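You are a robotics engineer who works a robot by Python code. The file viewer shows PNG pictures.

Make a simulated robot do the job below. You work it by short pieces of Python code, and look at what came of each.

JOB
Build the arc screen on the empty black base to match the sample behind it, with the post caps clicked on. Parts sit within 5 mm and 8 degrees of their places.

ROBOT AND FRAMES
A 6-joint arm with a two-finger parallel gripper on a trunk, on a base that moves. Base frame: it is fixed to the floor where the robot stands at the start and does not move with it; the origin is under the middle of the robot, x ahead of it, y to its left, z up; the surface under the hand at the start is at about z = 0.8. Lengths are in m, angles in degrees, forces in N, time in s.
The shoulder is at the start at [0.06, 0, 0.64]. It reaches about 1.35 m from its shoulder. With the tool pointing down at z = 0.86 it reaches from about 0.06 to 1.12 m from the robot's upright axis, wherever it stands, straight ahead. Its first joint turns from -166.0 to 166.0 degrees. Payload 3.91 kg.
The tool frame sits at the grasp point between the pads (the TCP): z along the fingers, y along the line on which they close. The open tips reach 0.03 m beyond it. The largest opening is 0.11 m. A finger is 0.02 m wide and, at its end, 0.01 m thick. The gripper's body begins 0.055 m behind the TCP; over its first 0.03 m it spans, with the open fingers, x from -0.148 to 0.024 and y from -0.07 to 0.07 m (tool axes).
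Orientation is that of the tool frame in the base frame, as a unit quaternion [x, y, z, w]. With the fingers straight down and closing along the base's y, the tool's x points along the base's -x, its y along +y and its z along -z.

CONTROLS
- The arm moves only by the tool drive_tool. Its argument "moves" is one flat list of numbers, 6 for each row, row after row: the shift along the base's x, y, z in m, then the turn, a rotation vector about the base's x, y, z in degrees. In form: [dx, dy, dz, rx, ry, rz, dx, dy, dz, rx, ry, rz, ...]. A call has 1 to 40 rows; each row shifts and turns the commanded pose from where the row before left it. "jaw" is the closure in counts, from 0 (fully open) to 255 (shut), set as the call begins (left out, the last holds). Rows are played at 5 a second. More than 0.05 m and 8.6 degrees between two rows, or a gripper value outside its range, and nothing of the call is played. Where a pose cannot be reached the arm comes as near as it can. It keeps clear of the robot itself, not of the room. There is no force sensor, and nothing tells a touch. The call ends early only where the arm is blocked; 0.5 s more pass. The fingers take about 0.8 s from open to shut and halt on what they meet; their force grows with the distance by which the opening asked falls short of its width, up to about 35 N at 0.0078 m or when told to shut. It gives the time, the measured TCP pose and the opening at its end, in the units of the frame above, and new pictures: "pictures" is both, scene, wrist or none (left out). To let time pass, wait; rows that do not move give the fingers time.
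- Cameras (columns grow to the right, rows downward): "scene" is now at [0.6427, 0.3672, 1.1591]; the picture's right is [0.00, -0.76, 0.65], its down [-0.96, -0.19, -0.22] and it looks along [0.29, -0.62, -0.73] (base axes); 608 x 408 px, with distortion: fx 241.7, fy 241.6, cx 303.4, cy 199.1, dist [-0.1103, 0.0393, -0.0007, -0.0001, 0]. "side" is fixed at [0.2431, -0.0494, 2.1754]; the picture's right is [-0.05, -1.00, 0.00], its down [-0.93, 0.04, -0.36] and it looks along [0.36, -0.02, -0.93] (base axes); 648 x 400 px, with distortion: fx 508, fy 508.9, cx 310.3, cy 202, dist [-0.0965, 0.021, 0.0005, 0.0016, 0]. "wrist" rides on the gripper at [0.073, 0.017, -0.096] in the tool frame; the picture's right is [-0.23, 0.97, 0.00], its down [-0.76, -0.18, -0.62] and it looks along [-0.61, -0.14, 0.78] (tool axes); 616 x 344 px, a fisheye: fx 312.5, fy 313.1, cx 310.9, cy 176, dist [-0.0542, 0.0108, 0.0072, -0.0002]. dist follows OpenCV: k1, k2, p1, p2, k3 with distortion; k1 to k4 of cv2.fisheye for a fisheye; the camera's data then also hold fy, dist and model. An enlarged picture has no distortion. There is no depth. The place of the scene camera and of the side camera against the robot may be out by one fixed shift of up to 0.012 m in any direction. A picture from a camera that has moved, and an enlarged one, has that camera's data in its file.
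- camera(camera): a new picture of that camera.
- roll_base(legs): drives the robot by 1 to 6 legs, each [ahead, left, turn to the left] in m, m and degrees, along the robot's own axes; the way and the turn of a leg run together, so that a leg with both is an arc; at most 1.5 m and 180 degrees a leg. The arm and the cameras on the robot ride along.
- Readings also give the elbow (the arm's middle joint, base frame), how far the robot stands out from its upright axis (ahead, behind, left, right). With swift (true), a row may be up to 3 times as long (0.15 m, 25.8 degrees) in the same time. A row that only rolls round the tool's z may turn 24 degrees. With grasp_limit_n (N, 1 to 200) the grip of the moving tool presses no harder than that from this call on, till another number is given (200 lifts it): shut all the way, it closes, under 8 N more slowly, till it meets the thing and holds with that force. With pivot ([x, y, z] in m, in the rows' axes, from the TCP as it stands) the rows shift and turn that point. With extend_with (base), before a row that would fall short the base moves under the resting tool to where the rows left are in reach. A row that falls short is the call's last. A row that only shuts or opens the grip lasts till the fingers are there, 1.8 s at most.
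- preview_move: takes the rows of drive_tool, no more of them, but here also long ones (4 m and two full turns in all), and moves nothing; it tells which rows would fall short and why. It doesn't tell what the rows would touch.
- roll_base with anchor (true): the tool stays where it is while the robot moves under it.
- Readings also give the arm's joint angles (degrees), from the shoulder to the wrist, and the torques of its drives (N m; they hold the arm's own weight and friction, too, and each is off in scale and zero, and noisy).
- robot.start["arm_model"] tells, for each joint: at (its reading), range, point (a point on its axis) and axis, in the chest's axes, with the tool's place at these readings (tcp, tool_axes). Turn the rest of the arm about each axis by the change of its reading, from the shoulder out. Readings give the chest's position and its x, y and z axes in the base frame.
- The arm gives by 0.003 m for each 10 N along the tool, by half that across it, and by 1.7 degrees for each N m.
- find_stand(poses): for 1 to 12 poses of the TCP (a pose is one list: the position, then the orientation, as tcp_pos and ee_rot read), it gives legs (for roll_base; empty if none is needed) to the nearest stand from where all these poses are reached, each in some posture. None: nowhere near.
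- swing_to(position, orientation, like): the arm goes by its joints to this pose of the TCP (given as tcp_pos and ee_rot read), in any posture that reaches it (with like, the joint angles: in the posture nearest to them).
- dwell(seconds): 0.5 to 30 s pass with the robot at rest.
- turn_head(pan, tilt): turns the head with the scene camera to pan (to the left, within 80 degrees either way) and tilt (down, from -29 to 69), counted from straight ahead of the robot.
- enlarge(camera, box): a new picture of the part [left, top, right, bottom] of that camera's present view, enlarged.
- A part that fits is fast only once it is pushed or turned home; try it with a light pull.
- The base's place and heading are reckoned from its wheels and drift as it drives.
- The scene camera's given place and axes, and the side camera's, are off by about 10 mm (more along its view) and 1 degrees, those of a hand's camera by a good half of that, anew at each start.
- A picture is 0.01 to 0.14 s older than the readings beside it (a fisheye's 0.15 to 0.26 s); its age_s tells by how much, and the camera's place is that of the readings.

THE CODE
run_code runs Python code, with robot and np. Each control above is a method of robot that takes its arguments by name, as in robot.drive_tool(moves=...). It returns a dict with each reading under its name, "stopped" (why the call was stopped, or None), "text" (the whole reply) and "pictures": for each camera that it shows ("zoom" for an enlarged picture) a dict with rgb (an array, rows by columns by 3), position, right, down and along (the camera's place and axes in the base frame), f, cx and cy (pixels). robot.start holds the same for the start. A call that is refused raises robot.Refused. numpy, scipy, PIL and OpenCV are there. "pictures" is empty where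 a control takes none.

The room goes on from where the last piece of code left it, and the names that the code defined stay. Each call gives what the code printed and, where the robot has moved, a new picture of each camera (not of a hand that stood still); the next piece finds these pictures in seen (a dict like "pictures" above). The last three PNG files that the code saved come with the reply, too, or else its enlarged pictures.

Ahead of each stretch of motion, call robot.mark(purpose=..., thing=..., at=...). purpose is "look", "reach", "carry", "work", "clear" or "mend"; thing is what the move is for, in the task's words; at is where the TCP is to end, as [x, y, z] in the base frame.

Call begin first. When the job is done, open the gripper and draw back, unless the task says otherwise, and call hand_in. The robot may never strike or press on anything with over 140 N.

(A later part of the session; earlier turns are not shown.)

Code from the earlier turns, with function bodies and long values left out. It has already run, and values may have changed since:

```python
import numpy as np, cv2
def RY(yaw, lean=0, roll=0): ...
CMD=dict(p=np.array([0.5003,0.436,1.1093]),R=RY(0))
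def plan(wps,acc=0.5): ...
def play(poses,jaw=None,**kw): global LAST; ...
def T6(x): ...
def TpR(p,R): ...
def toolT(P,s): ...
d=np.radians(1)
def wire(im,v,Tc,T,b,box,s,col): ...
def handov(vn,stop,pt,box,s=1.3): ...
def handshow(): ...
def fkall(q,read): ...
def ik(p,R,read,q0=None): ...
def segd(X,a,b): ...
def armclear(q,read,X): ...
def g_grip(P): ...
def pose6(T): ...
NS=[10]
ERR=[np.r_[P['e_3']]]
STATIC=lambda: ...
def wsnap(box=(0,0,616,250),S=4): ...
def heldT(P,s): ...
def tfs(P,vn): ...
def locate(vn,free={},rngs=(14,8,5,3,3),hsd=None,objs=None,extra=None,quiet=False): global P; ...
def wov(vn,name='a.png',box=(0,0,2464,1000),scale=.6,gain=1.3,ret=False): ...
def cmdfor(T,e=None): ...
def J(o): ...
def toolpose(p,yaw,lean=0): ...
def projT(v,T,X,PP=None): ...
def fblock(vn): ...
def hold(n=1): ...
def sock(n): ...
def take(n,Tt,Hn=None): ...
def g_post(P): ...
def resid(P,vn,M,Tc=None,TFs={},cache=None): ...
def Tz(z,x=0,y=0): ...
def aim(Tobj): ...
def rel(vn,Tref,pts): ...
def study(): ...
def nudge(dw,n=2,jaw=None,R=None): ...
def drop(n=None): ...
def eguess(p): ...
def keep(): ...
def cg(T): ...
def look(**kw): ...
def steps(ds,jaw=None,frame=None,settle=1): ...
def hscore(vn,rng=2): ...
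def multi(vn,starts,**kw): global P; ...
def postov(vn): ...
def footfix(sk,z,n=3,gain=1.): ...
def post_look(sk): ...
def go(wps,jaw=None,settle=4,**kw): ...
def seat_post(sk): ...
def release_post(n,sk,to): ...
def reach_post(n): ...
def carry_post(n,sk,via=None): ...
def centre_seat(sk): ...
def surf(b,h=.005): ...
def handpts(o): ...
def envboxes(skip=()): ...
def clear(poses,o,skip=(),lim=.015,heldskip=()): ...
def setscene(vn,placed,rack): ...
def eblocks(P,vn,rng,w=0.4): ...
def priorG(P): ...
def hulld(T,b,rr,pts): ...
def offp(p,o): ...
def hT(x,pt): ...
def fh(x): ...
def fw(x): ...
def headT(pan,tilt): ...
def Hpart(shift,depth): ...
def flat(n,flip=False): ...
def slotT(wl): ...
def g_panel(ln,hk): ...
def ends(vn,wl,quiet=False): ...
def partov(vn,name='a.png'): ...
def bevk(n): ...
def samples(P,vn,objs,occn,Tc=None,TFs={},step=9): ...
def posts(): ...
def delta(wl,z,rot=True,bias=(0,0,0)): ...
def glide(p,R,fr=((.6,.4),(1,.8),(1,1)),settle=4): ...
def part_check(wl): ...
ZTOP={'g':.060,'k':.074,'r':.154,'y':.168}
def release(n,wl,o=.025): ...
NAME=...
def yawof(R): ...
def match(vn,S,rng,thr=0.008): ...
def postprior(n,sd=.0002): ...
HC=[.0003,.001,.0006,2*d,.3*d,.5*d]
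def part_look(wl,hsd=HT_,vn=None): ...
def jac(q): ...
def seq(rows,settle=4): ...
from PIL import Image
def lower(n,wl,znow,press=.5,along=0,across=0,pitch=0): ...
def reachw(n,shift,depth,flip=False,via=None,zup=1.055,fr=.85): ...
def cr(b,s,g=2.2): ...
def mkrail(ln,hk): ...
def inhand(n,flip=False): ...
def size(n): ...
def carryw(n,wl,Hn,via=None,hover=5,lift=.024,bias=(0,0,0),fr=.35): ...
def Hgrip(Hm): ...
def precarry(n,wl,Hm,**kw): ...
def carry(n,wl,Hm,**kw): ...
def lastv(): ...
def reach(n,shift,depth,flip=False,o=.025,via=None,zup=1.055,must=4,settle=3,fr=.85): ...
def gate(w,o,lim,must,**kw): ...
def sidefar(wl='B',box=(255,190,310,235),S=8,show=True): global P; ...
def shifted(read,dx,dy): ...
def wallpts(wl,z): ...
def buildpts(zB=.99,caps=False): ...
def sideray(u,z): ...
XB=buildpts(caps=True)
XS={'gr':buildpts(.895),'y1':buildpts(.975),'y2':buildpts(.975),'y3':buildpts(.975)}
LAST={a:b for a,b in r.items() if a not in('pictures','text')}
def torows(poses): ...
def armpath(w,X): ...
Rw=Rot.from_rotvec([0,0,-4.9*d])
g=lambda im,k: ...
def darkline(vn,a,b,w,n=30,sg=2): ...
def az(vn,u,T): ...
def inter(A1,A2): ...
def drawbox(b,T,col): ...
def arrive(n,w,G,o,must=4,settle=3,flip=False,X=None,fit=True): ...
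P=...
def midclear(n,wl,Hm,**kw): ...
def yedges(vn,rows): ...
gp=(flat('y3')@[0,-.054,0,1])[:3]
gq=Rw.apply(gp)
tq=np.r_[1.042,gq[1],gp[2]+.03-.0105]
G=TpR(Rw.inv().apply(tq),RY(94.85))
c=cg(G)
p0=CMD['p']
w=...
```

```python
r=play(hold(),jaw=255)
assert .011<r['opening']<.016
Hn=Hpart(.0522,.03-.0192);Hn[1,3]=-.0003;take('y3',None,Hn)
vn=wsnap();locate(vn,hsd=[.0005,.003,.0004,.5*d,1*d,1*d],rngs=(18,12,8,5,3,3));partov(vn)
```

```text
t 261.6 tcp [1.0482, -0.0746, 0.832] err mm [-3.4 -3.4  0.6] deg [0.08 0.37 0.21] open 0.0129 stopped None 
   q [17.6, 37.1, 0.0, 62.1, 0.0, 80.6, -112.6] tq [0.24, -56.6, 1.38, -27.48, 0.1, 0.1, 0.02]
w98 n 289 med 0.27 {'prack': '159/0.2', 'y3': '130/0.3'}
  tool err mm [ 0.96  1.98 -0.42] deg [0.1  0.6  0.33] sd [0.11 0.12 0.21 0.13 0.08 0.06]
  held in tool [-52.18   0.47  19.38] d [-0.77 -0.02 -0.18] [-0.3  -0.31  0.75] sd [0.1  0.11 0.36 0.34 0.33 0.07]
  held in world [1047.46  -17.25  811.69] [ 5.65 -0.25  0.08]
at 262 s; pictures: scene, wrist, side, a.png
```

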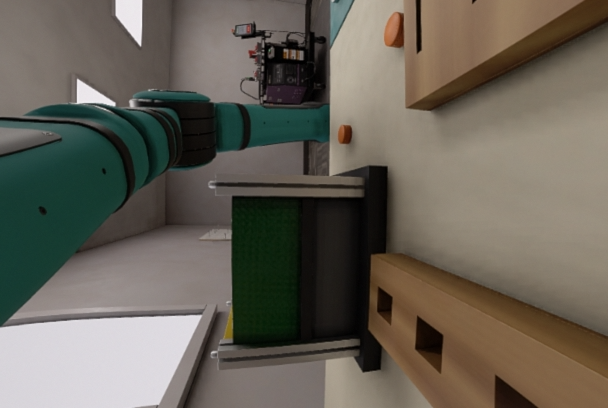

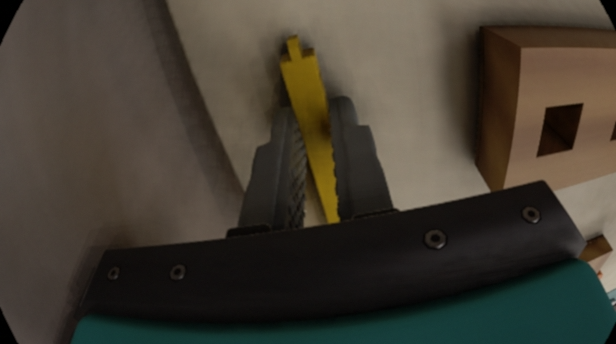

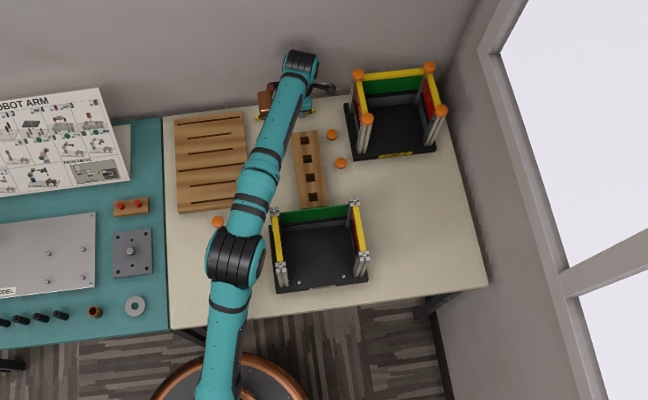

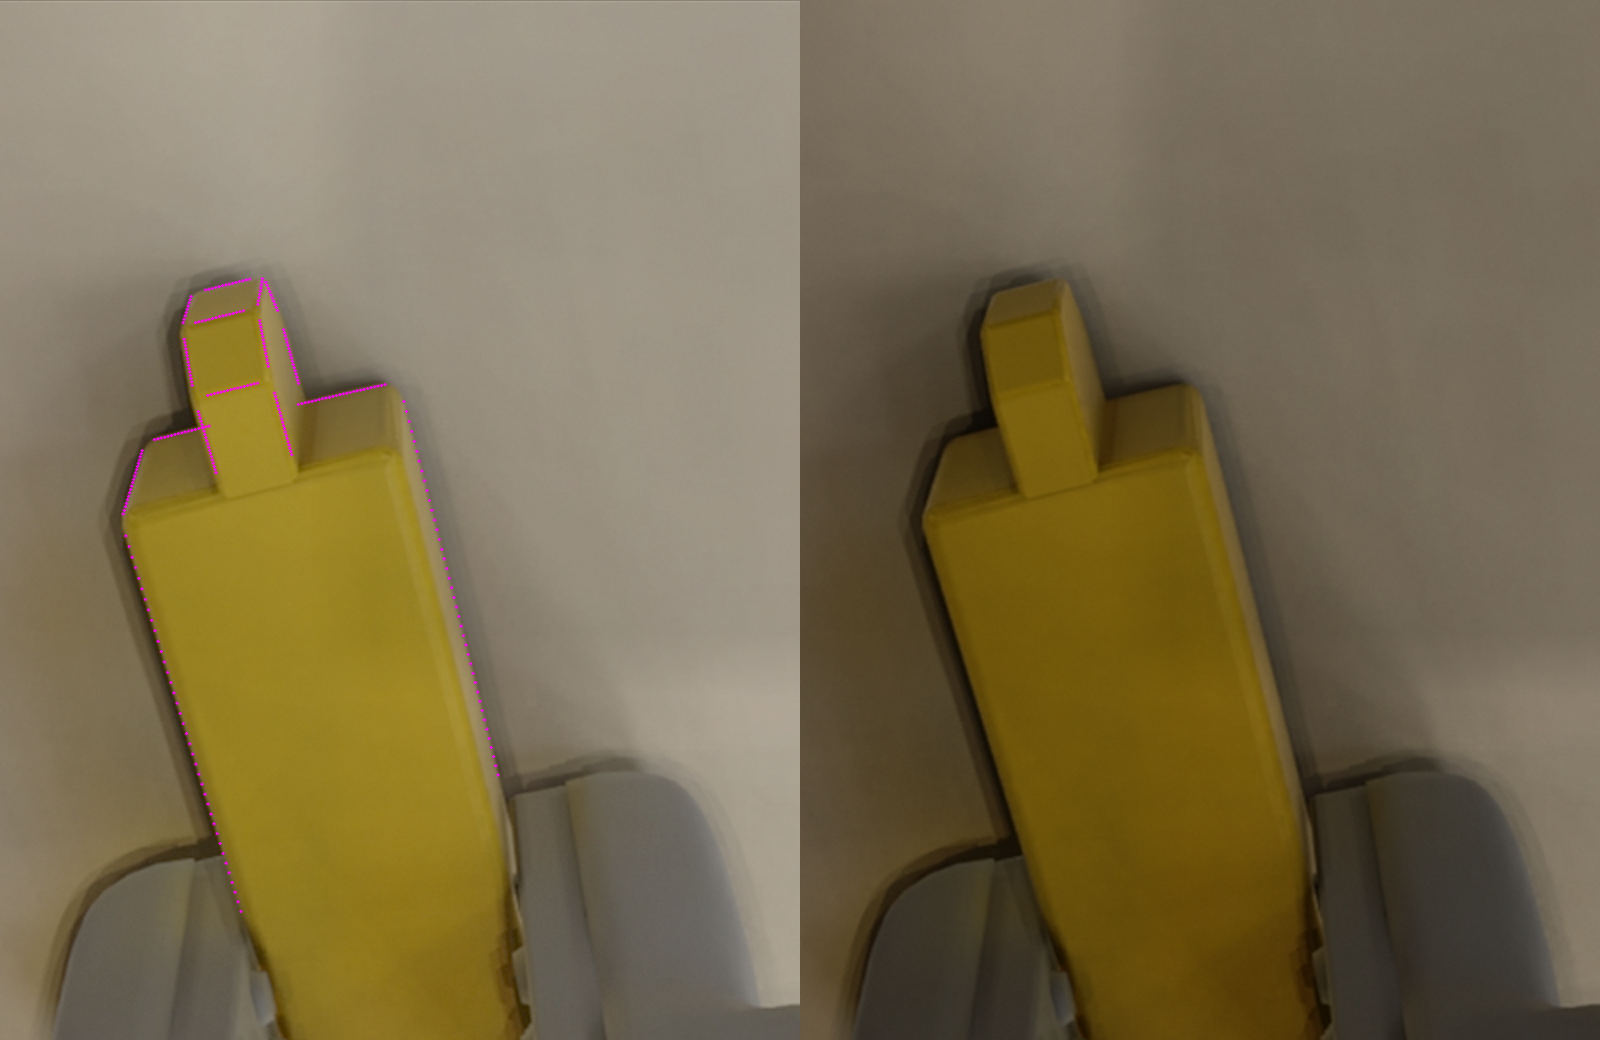

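```python
def carry2(n,wl,Hn,**kw):
    take(n,None,Hn);l,h=size(n);c,w=carryw(n,wl,Hn,**kw)
    ps=plan(w);k=max(i for i,(p,_) in enumerate(ps) if np.linalg.norm(p[:2]-c['p'][:2])>.012)
    cl=clear(ps[:k+1],.013,lim=.03,heldskip=('table',),skip=('table',));print('   on the way',cl);assert min(v[0] for k_,v in cl.items() if 'table' not in k_)>7
    gate(w,LAST['opening'],.012,1.0,heldskip=('nrack','table'),skip=('table',));armpath(w,XS['y3'])
    robot.mark(purpose='carry',thing=NAME[n],at=list(c['p']-[0,0,.175-ZTOP[n[0]]+h]))
    r=go(w,settle=3)
    ERR[0]=eguess(CMD['p']);return part_look(wl,hsd=[.0007,.001,.0004,.5*d,1*d,1*d])
Hn=P['H0']@T6(np.r_[np.array([-.55,0,-.1])/1000,np.radians([0,0,.55])])
a,b=carry2('y3','B',Hn,hover=6,fr=.35)
```

```text
on the way {'rail-wall': (9.4, 0.0), 'body-wall': (8.5, 0.0), 'flange-wall': (22.5, 0.0), 'fing-table': (3.3, 0.0), 'held-post3': (28.9, 1.0)}
   clear {'rail-wall': (9.4, 0.0), 'body-wall': (8.5, 0.0), 'fing-table': (3.3, 0.0), 'held-post3': (2.0, 1.0), 'held-post4': (2.0, 1.0)}
   arm clear: build 49 at 3/20, table edge 42 q end [  33.    3.   -0.   91.   -0.   86. -127.]
t 266.3 tcp [0.6744, -0.1416, 1.0317] err mm [-3.6 -3.7  1.9] deg [0.38 0.09 0.13] open 0.0129 stopped None 
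   q [33.8, 3.7, 0.0, 90.1, 0.1, 86.2, -128.1] tq [1.03, -25.93, 2.34, -27.36, 0.24, 0.21, -0.11]
w99 n 896 med 0.36 {'base': '46/0.3', 'sbase': '103/0.8', 'prack': '230/0.3', 'nrack': '65/0.1', 'cap3': '24/0.3', 'cap4': '24/0.3', 'g1': '27/0.5', 'r1': '22/0.4', 'gr': '18/2.2', 'k1': '34/0.4', 'k3': '16/0.6', 'y2': '67/0.5', 'y3': '129/0.2', 'post1': '63/0.3', 'post2': '28/0.9'}
  tool err mm [0.68 0.51 0.56] deg [0.53 0.18 0.29] sd [0.11 0.04 0.09 0.02 0.02 0.02]
  held in tool [-52.16   0.29  19.38] d [-0.04 -0.04 -0.08] [-0.26 -0.16 -0.04] sd [0.1  0.1  0.36 0.3  0.31 0.07]
  held in world [ 674.62  -85.33 1011.16] [ 4.64 -0.02 -0.01]
  ENDS across near 0.12 far 0.32 | along 0.60 | z near 6.66 far 6.59 yaw,pitch,roll [-0.06 -0.02 -0.01]
  near post edges (right+/down+ in picture, mm): [('x', 0, 9, 0.09), ('y', 1, 7, 0.42), ('x', 8, 4, 0.37), ('y', 12, 3, 0.4), ('x', 22, 6, 0.04), ('y', 23, 9, 0.38), ('y', 34, 7, 0.39)]
at 266 s; pictures: scene, wrist, side, a.png
```

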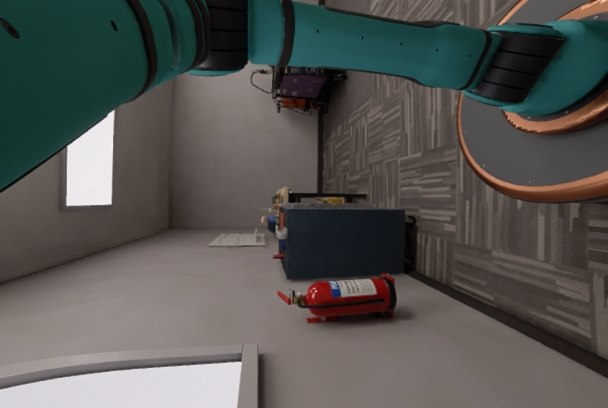

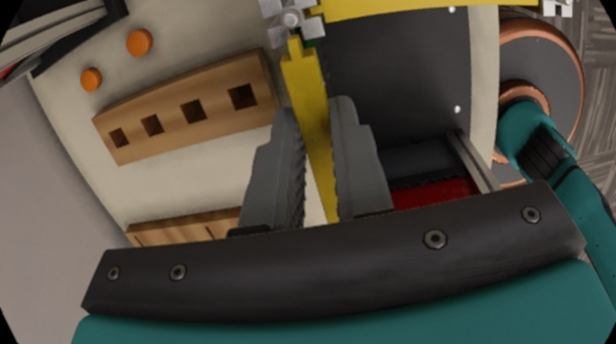

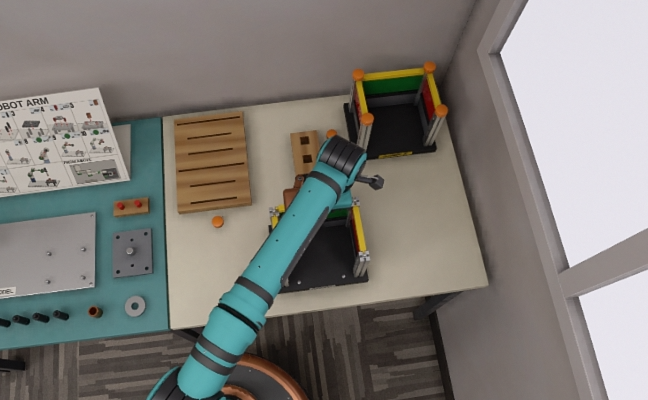

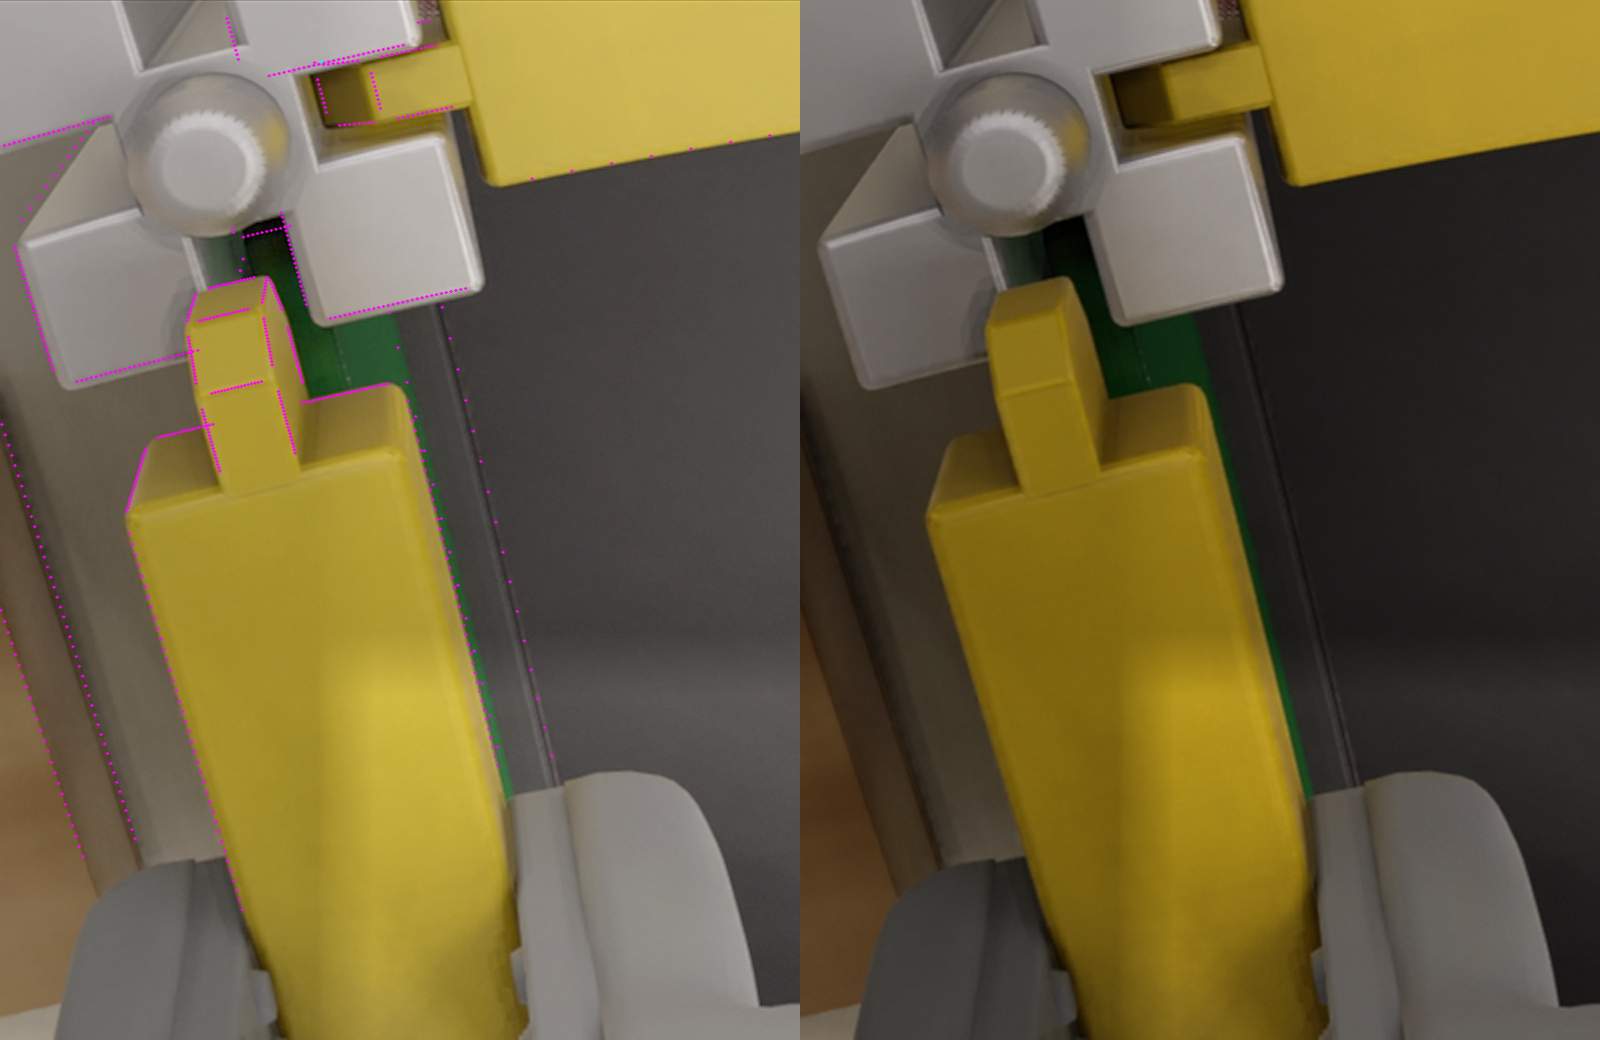

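```python
r=seq([(0,0,-3.3,0,0,0),(0,0,-1.9,0,0,0)],settle=3)
a,b=part_look('B')
```

```text
t 267.4 tcp [0.6742, -0.1415, 1.0249] err mm [-3.8 -3.6  0.3] deg [0.38 0.09 0.13] open 0.0129 stopped None 
   q [33.9, 3.7, 0.0, 90.7, 0.1, 85.7, -128.1] tq [0.37, -26.67, 2.15, -28.13, 0.04, 0.16, -0.07]
w100 n 892 med 0.36 {'base': '45/0.3', 'sbase': '104/0.7', 'prack': '231/0.4', 'nrack': '65/0.1', 'cap3': '24/0.2', 'cap4': '24/0.5', 'g1': '25/0.5', 'r1': '22/0.5', 'gr': '16/0.2', 'k1': '35/0.3', 'k3': '14/0.8', 'y2': '71/0.6', 'y3': '130/0.3', 'post1': '59/0.3', 'post2': '27/0.6'}
  tool err mm [0.62 0.48 0.01] deg [0.55 0.22 0.3 ] sd [0.1  0.04 0.08 0.02 0.02 0.01]
  held in tool [-52.15   0.26  19.39] d [-0.01 -0.05 -0.09] [-0.28 -0.17 -0.07] sd [0.07 0.06 0.18 0.13 0.09 0.05]
  held in world [ 674.57  -85.36 1005.42] [ 4.62 -0.02  0.02]
  ENDS across near 0.02 far 0.29 | along 0.58 | z near 0.92 far 0.86 yaw,pitch,roll [-0.09 -0.02  0.02]
  near post edges (right+/down+ in picture, mm): [('x', 0, 8, 0.04), ('y', 1, 8, 0.41), ('x', 8, 4, 0.34), ('y', 12, 4, 0.15), ('x', 22, 6, -0.02), ('y', 23, 8, 0.37), ('y', 34, 7, 0.39)]
at 267 s; pictures: scene, wrist, side, a.png
```

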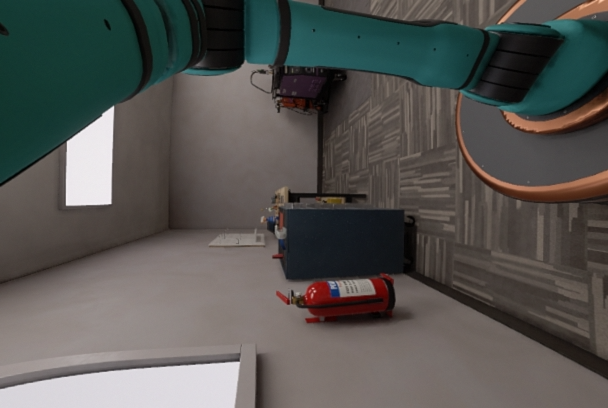

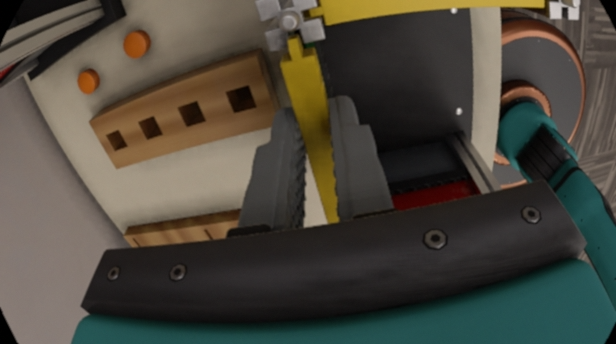

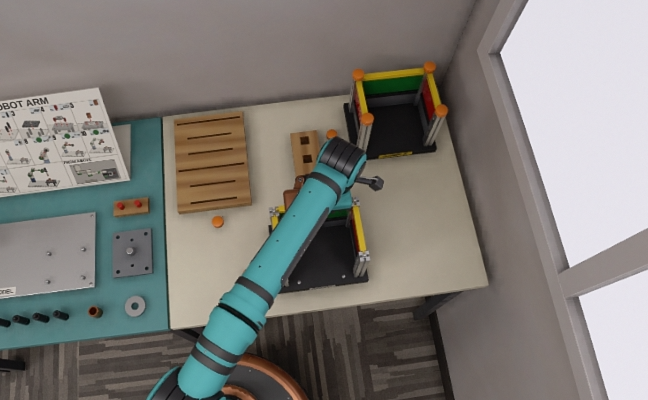

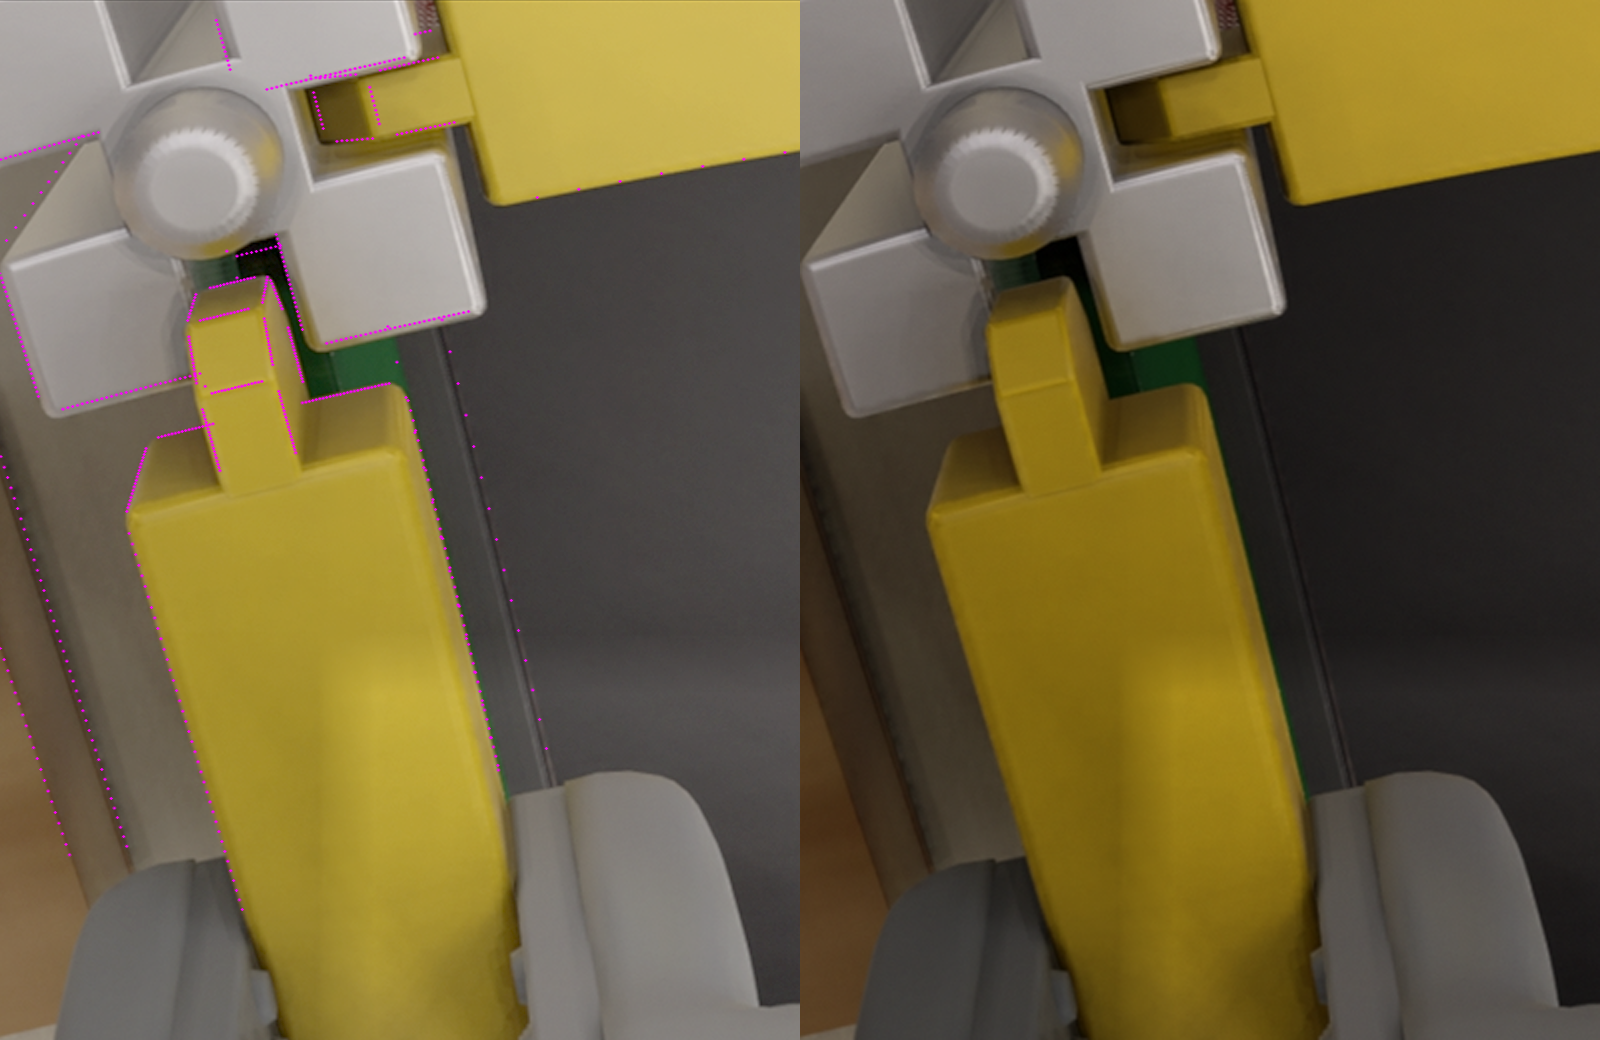

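```python
keep()
r=seq([(0,0,-2.7,0,0,0),(0,0,-1.3,0,0,0)],settle=3)
a,b=part_look('B',hsd=HC)
print(yedges('w100',[300,400,700,800,850]));print(yedges(lastv(),[300,400,700,800,850]))
z=robot.enlarge(camera='side',box=[255,192,300,226])['pictures']['zoom']['rgb'];Image.fromarray(np.clip(z*1.4,0,255).astype(np.uint8)).resize((1296,796),Image.BICUBIC).save('b.png')
```

```text
t 268.5 tcp [0.6749, -0.1429, 1.0208] err mm [-3.1 -5.   0.2] deg [0.38 0.09 0.13] open 0.0129 stopped None 
   q [33.9, 3.7, 0.0, 91.2, 0.1, 85.2, -128.1] tq [0.28, -25.97, 2.86, -27.56, 0.09, 0.12, 0.0]
w101 n 842 med 0.40 {'base': '46/0.3', 'sbase': '105/0.6', 'prack': '228/0.3', 'nrack': '36/0.3', 'cap3': '24/0.3', 'cap4': '24/0.6', 'g1': '26/0.6', 'r1': '22/0.5', 'gr': '4/1.2', 'k1': '28/0.5', 'k3': '13/1.0', 'y2': '71/0.6', 'y3': '131/0.3', 'post1': '56/0.3', 'post2': '28/0.8'}
  tool err mm [ 0.39  0.32 -0.38] deg [0.55 0.22 0.32] sd [0.12 0.04 0.08 0.02 0.02 0.02]
  held in tool [-52.14   0.2   19.57] d [ 0.05 -0.06 -0.27] [-0.49 -0.25 -0.13] sd [0.1  0.11 0.46 0.36 0.23 0.07]
  held in world [ 674.38  -85.53 1000.85] [ 4.58 -0.23 -0.05]
  ENDS across near -0.23 far 0.18 | along 0.38 | z near -3.32 far -4.05 yaw,pitch,roll [-0.13 -0.23 -0.05]
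  near post edges (right+/down+ in picture, mm): [('x', 0, 8, 0.04), ('y', 1, 8, 0.42), ('x', 8, 4, 0.35), ('y', 12, 3, 0.4), ('x', 22, 6, 0.03), ('y', 23, 8, 0.39), ('y', 34, 7, 0.4)]
[(300, np.float64(1132.6), np.float64(1289.9)), (400, np.float64(1092.6), np.float64(1314.7)), (700, np.float64(1254.4), np.float64(1337.2)), (800, np.float64(1284.2), np.float64(1351.5)), (850, np.float64(1299.2), np.float64(1349.2))]
[(300, np.float64(1133.0), np.float64(1289.3)), (400, np.float64(1090.0), np.float64(1313.3)), (700, np.float64(1254.4), np.float64(1337.1)), (800, np.float64(1284.0), np.float64(1351.5)), (850, np.float64(1298.9), np.float64(1349.2))]
at 269 s; pictures: scene, wrist, side, a.png, b.png
```

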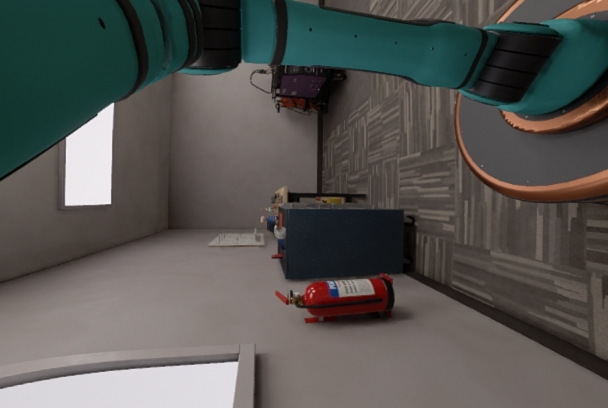

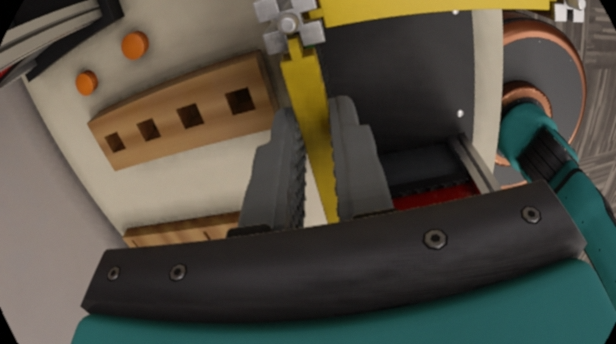

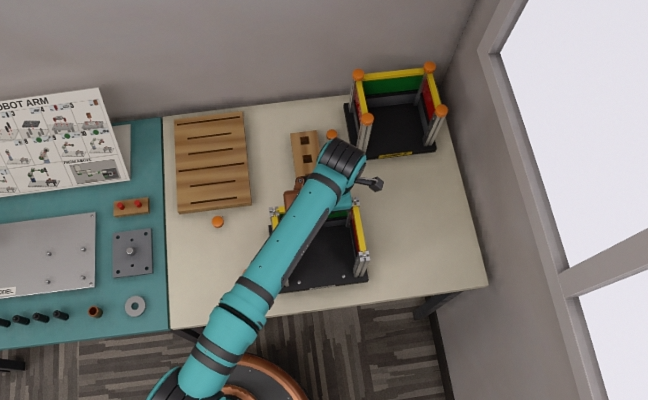

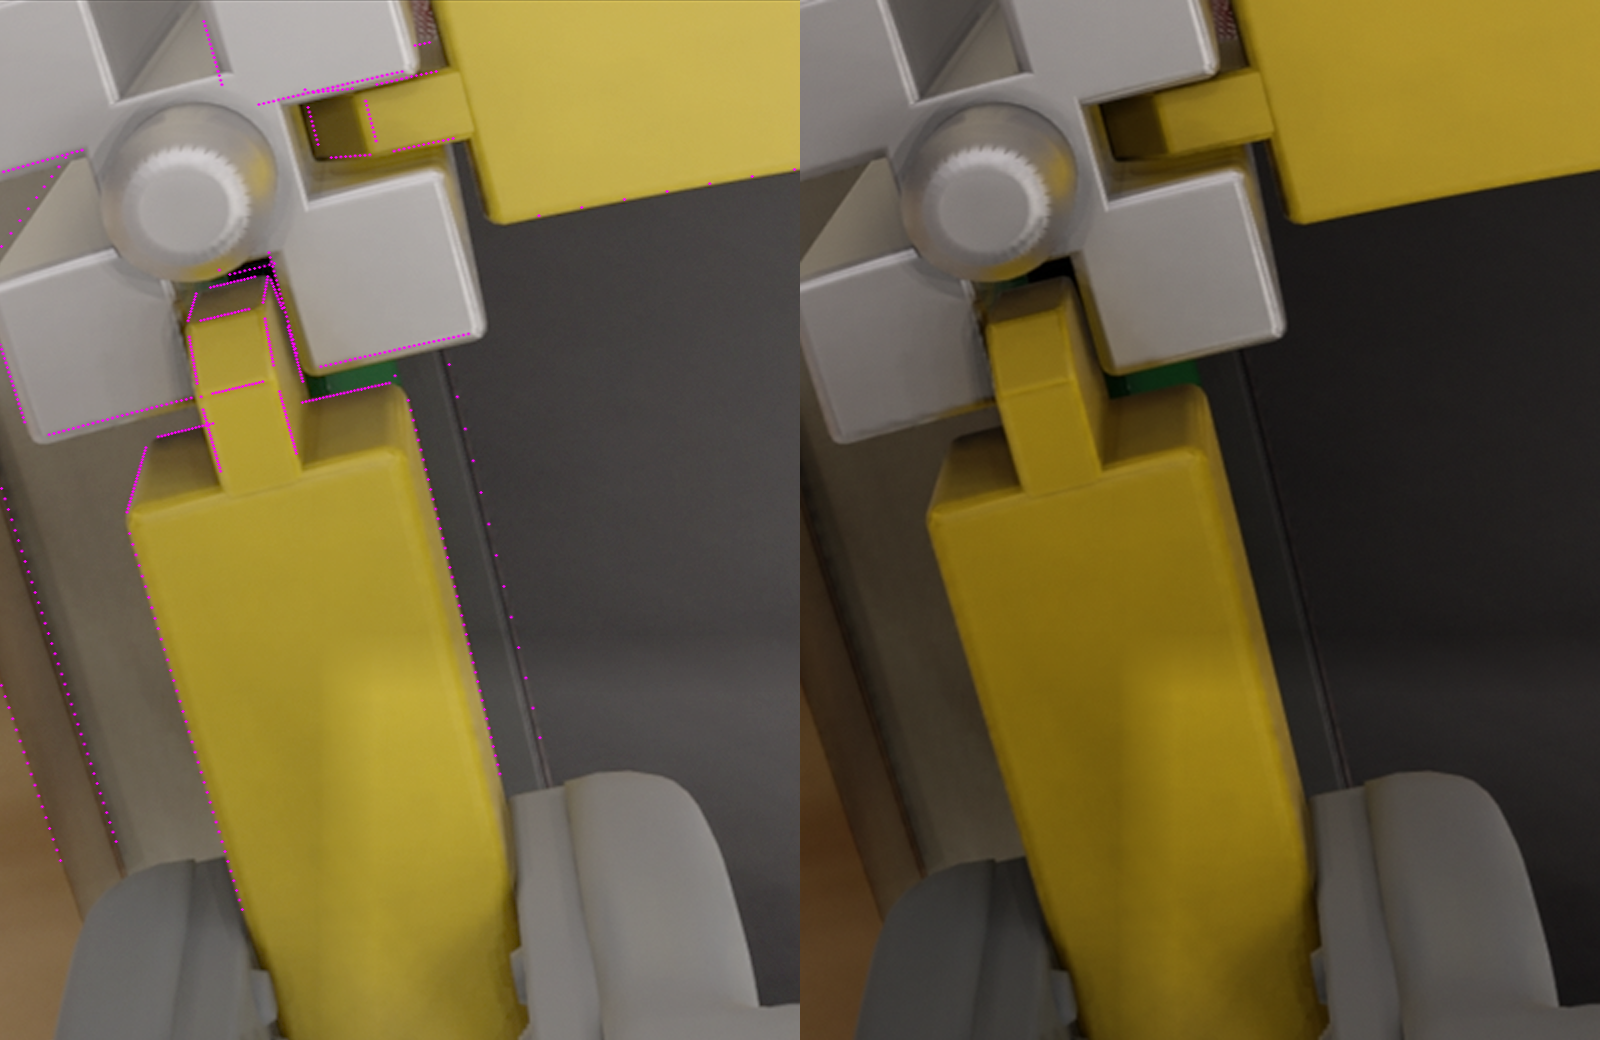

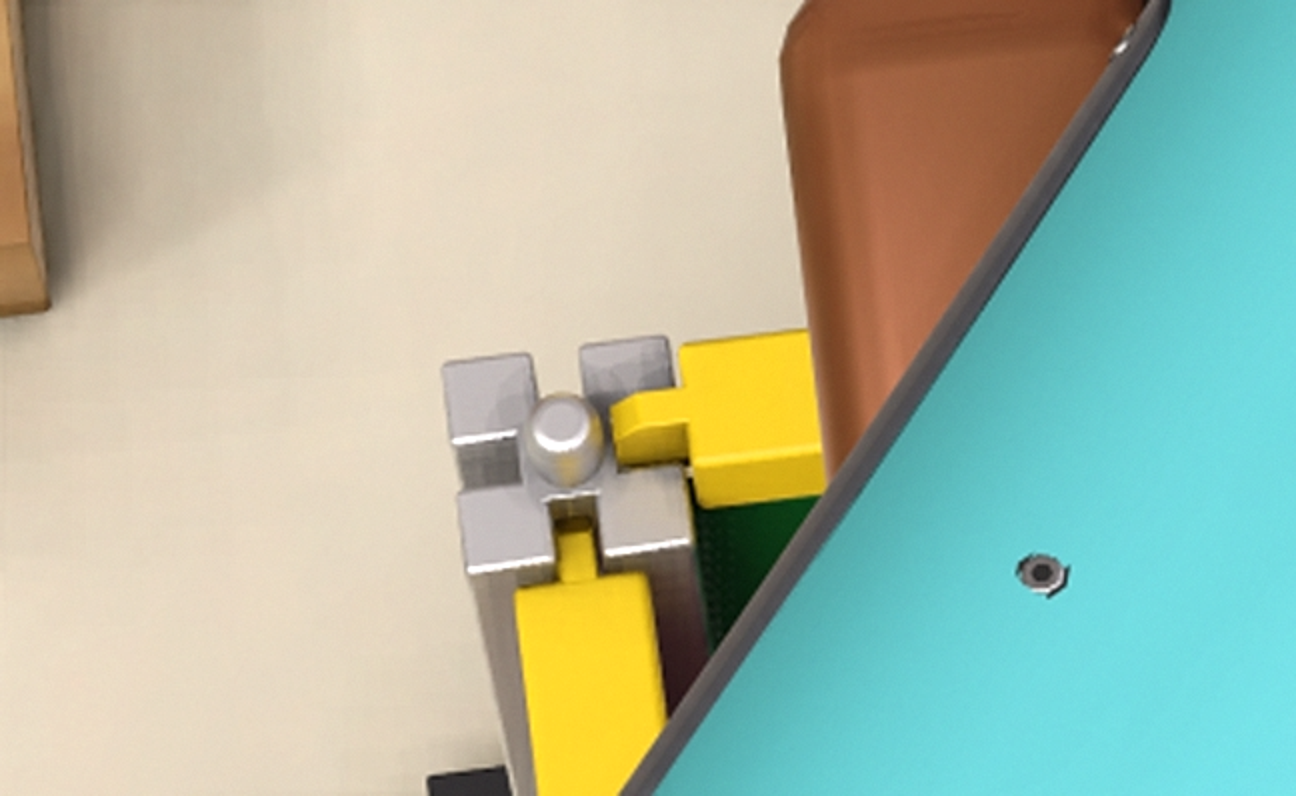

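```python
a,b=lower('y3','B',-3.6,press=.5)
```

```text
clear {'fing-gr': (5.0, 1.0)}
t 269.6 tcp [0.6739, -0.1419, 1.0104] err mm [-4.1 -4.   1.7] deg [0.38 0.09 0.13] open 0.0129 stopped None 
   q [33.9, 3.7, 0.0, 92.3, 0.0, 84.0, -128.1] tq [0.15, -25.29, 2.37, -26.51, 0.25, 0.32, -0.11]
w102 n 826 med 0.37 {'base': '46/0.2', 'sbase': '107/0.6', 'prack': '227/0.3', 'nrack': '30/0.3', 'cap3': '24/0.3', 'cap4': '24/0.5', 'g1': '27/0.8', 'k1': '25/0.3', 'k3': '11/1.0', 'y2': '83/0.7', 'y3': '93/0.1', 'post1': '53/0.3', 'post2': '27/0.6', 'post4': '49/0.2'}
  tool err mm [0.23 0.13 0.72] deg [0.44 0.18 0.33] sd [0.04 0.03 0.06 0.02 0.01 0.01]
  held in tool [-52.18   0.19  19.57] d [ 0.06 -0.02 -0.27] [-0.48 -0.25 -0.13] sd [0.07 0.1  0.18 0.14 0.1  0.05]
  held in world [674.23 -85.71 989.94] [ 4.59 -0.34 -0.09]
  ENDS across near -0.37 far 0.01 | along 0.18 | z near -14.06 far -15.13 yaw,pitch,roll [-0.12 -0.34 -0.09]
   aim z -15.3
at 270 s; pictures: scene, wrist, side, a.png
```

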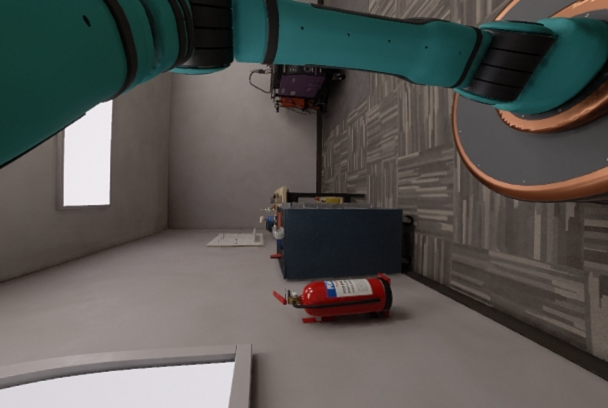

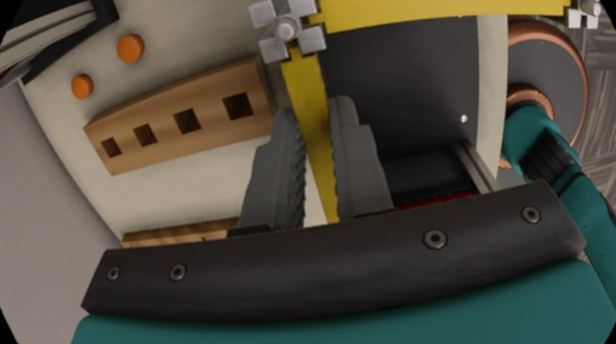

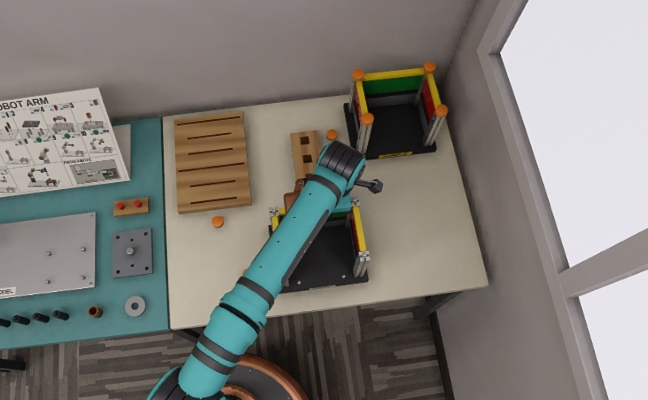

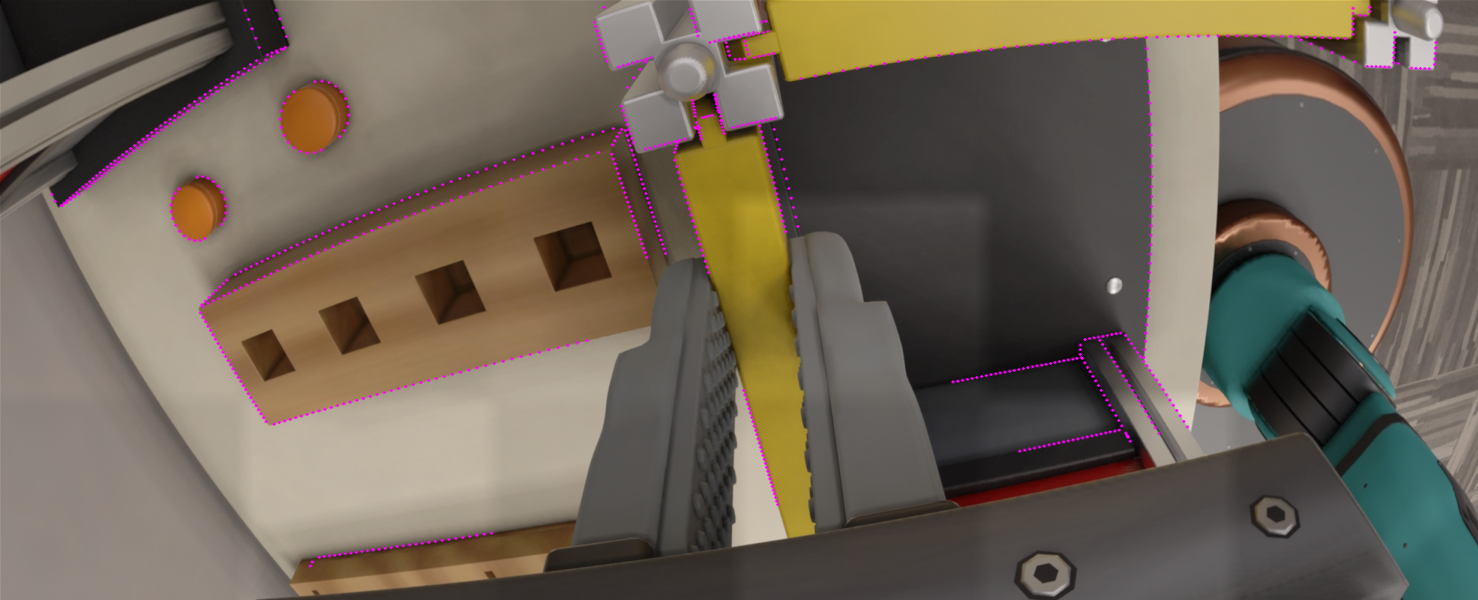

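```python
release('y3','B',o=.028)
for n in['cap1','cap2','cap3','cap4']:
    print(n,(P['o_'+n][:3]*1000).round(1))
    for yw in([5,50,95] if n in('cap1','cap2') else range(-40,141,15)):
        cl=clear((np.r_[P['o_'+n][:2],.831],RY(yw)),.046,lim=.04,skip=(n,));cl={k:v[0] for k,v in cl.items() if k!='fing-table'}
        k=sorted(cl,key=cl.get)[:2];print('   ',yw,[(x,cl[x]) for x in k])
print({n:(P['o_'+n][:3]*1000).round(1) for n in['scap1','scap2','scap3','scap4','sbase','base']})
```

```text
t 270.2 tcp [0.6743, -0.1423, 1.0099] err mm [-3.7 -4.4  1.2] deg [0.3  0.17 0.13] open 0.0278 stopped None 
   q [33.9, 3.7, 0.0, 92.3, 0.0, 84.0, -128.2] tq [0.67, -25.94, 1.84, -26.86, 0.16, 0.0, -0.08]
cap1 [710.6 183.5 810.9]
    5 [('fing-nrack', 29.5)]
    50 [('fing-nrack', 5.4)]
    95 [('fing-nrack', 3.5)]
cap2 [555.3  97.5 810.9]
    5 [('body-post1', 25.0), ('rail-post1', 26.1)]
    50 [('wbrk-post1', 19.0), ('flange-y1', 26.8)]
    95 [('wcam-post1', -8.3), ('wbrk-post1', -4.0)]
cap3 [ 875.  -176.   810.9]
    -40 [('head-sy1', -5.7), ('brk-sy1', -5.0)]
    -25 [('flange-scap1', -4.6), ('brk-sy1', -2.3)]
    -10 [('flange-scap1', -3.9), ('flange-spost1', -2.5)]
    5 [('body-spost1', -7.0), ('rail-spost1', -6.0)]
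    20 [('body-spost1', -3.3), ('rail-spost1', -2.9)]
    35 [('rail-spost1', -3.4), ('body-spost1', -3.1)]
    50 [('rail-spost1', -6.1), ('body-spost1', -5.7)]
    65 [('flange-scap1', -4.6), ('flange-spost1', -2.0)]
    80 [('flange-scap1', -3.9), ('flange-spost1', -2.5)]
    95 [('flange-scap1', 4.2), ('flange-spost1', 7.0)]
    110 [('wbrk-spost1', -6.4), ('wcam-spost1', -1.2)]
    125 [('wcam-spost1', -11.3), ('wbrk-spost1', -10.1)]
    140 [('wcam-spost1', -10.7), ('wbrk-spost1', -9.3)]
cap4 [ 969.6 -155.6  810.9]
    -40 [('brk-spost3', -8.1), ('head-wall', -2.0)]
    -25 [('head-wall', -1.9), ('brk-spost3', 2.1)]
    -10 [('fing-prack', 3.5), ('rail-sk1', 6.0)]
    5 [('fing-prack', 4.7), ('rail-sk1', 10.3)]
    20 [('fing-prack', 3.5), ('rail-sk1', 6.0)]
    35 [('fing-prack', 5.1), ('rail-sk1', 5.7)]
    50 [('wcam-spost1', -3.1), ('wbrk-spost1', -0.4)]
    65 [('wcam-spost1', -10.8), ('wbrk-spost1', -2.5)]
    80 [('wcam-sr1', -2.0), ('wbrk-sr1', -2.0)]
    95 [('wcam-sr1', -1.9), ('wbrk-sr1', -0.1)]
    110 [('wcam-sr1', -1.9), ('wbrk-sr1', -1.7)]
    125 [('wcam-sr1', -2.0), ('wbrk-sr1', -1.7)]
    140 [('wcam-spost3', -6.9), ('wcam-sr1', -1.9)]
{'scap1': array([ 908. , -236.8, 1004.4]), 'scap2': array([ 924.8, -435.9, 1004.4]), 'scap3': array([1047.2, -225.1, 1004.4]), 'scap4': array([1064.1, -424. , 1004.4]), 'sbase': array([ 985.8, -330.2,  821.2]), 'base': array([604.7, -91.9, 821.2])}
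at 270 s; pictures: scene, wrist, side
```

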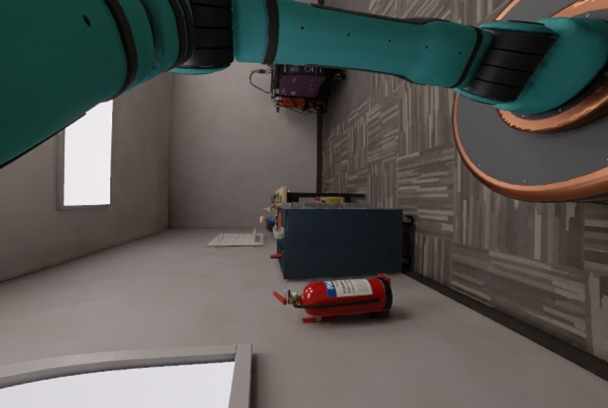

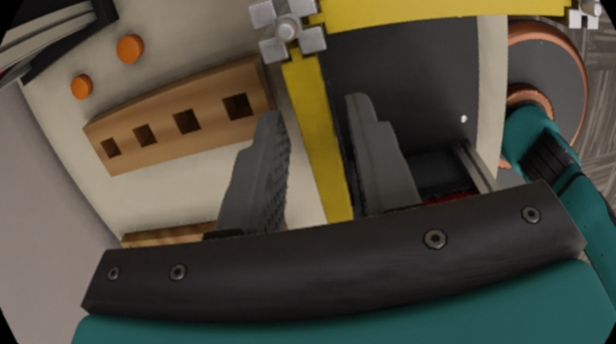

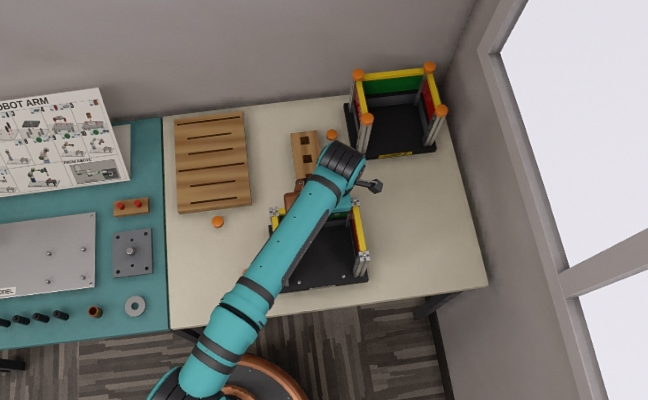

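```python
for n in['cap1','cap2','cap3','cap4']: NAME[n]='post cap'
def capw(n,yw,off=(0,0),depth=.0102,zup=1.06,fr=.85):
    t=P['o_'+n][:3]+Rw.inv().apply(np.r_[off,0])/1000+[0,0,.03-depth];G=TpR(t,RY(yw));c=cg(G);p0=CMD['p'];y0=yawof(CMD['R'])
    mid=np.r_[p0[:2]+(c['p'][:2]-p0[:2])*fr,zup+.005]
    return G,[dict(p=np.r_[p0[:2],max(zup,p0[2]+.03)],b=.018,v=.18),dict(p=mid,R=c['R'],b=.03),dict(p=c['p']+[0,0,.19],b=.03),dict(p=c['p']+[0,0,.04],v=.18),dict(c,v=.09)]
G,w=capw('cap3',94.85,(-4,4))
print(len(plan(w)),clear(plan(w),.054,lim=.03,skip=()));armpath(w,XB)
Ps=CMD['p'].copy(),CMD['R']
print(clear((np.r_[P['o_cap4'][:2],.831],RY(4.85)),.042,lim=.03))
```

```text
14 {'fing-post4': (29.0, 0.0), 'fing-gr': (24.4, 0.0), 'fing-y3': (19.3, 0.0), 'rail-scap1': (26.2, 0.75), 'wcam-scap1': (15.9, 0.84), 'rail-spost1': (28.9, 0.77), 'body-scap1': (24.2, 0.77), 'body-spost1': (26.9, 0.8), 'wcam-spost1': (19.7, 0.86), 'wbrk-scap1': (10.1, 0.84), 'flange-scap1': (8.3, 0.86), 'wbrk-spost1': (15.3, 0.95), 'flange-spost1': (11.1, 0.89), 'flange-sy1': (18.7, 0.89), 'flange-sr1': (20.1, 0.93), 'fing-cap3': (5.5, 1.0), 'fing-table': (2.4, 1.0)}
   arm clear: build 65 at 13/14, table edge 117 q end [  28.   24.    0.   84.   -0.   72. -123.]
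{'head-wall': (29.0, 0.0), 'rail-sk1': (10.3, 0.0), 'rail-sr1': (15.2, 0.0), 'rail-sg1': (15.5, 0.0), 'body-sk1': (13.7, 0.0), 'body-sr1': (14.2, 0.0), 'body-sg1': (27.0, 0.0), 'flange-spost1': (23.8, 0.0), 'flange-scap1': (21.1, 0.0), 'flange-spost3': (25.4, 0.0), 'flange-scap3': (22.2, 0.0), 'flange-sy1': (26.7, 0.0), 'flange-sr1': (28.2, 0.0), 'fing-sbase': (13.4, 0.0), 'fing-prack': (6.7, 0.0), 'fing-cap4': (4.1, 0.0), 'fing-sk1': (27.3, 0.0), 'fing-table': (3.0, 0.0)}
at 270 s; pictures: none, as the robot has not moved
```

```python
def capreach(n,w,G,o,must=4):
    gate(w,o,.012,must,skip=(n,));a_,t_=armpath(w,XB);assert a_>.02 and t_>.015
    robot.mark(purpose='reach',thing=NAME[n],at=list(G[:3,3]))
    r=go(w,jaw=J(o),settle=3)
    ERR[0]=eguess(CMD['p']);vn=look(quiet=True,rngs=(18,12,8,5,3));locate(vn,free={'o_'+n:[0,1]},rngs=(5,4,3,3));wov(vn)
    t=(np.linalg.inv(toolT(P,NS[0]))@np.r_[P['o_'+n][:3],1])[:3];print('   cap top in tool',(t*1000).round(2));return t
t=capreach('cap3',w,G,.054)
```

```text
clear {'wbrk-scap1': (10.1, 0.84), 'flange-scap1': (8.3, 0.86), 'flange-spost1': (11.1, 0.89), 'fing-table': (2.4, 1.0)}
   arm clear: build 65 at 13/14, table edge 117 q end [  28.   24.    0.   84.   -0.   72. -123.]
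t 273.7 tcp [0.8661, -0.1776, 0.8294] err mm [-4.4 -5.1 -1.1] deg [0.1  0.25 0.08] open 0.0539 stopped None 
   q [28.3, 23.5, 0.0, 84.5, -0.2, 71.9, -123.4] tq [0.21, -44.17, 2.29, -26.69, 0.17, 0.29, -0.03]
w103 n 250 med 0.48 {'base': '48/0.5', 'sbase': '24/0.4', 'prack': '27/0.5', 'cap3': '84/0.4', 'cap4': '53/0.7', 'g3': '14/0.6'}
  tool err mm [-0.89  0.93 -0.82] deg [0.55 0.38 0.37] sd [0.08 0.05 0.08 0.09 0.03 0.03]
o_cap3 [ 875.03 -175.81  810.91] [0. 0. 0.]
   cap top in tool [ 4.8  -5.18 18.73]
at 274 s; pictures: scene, wrist, side, a.png
```

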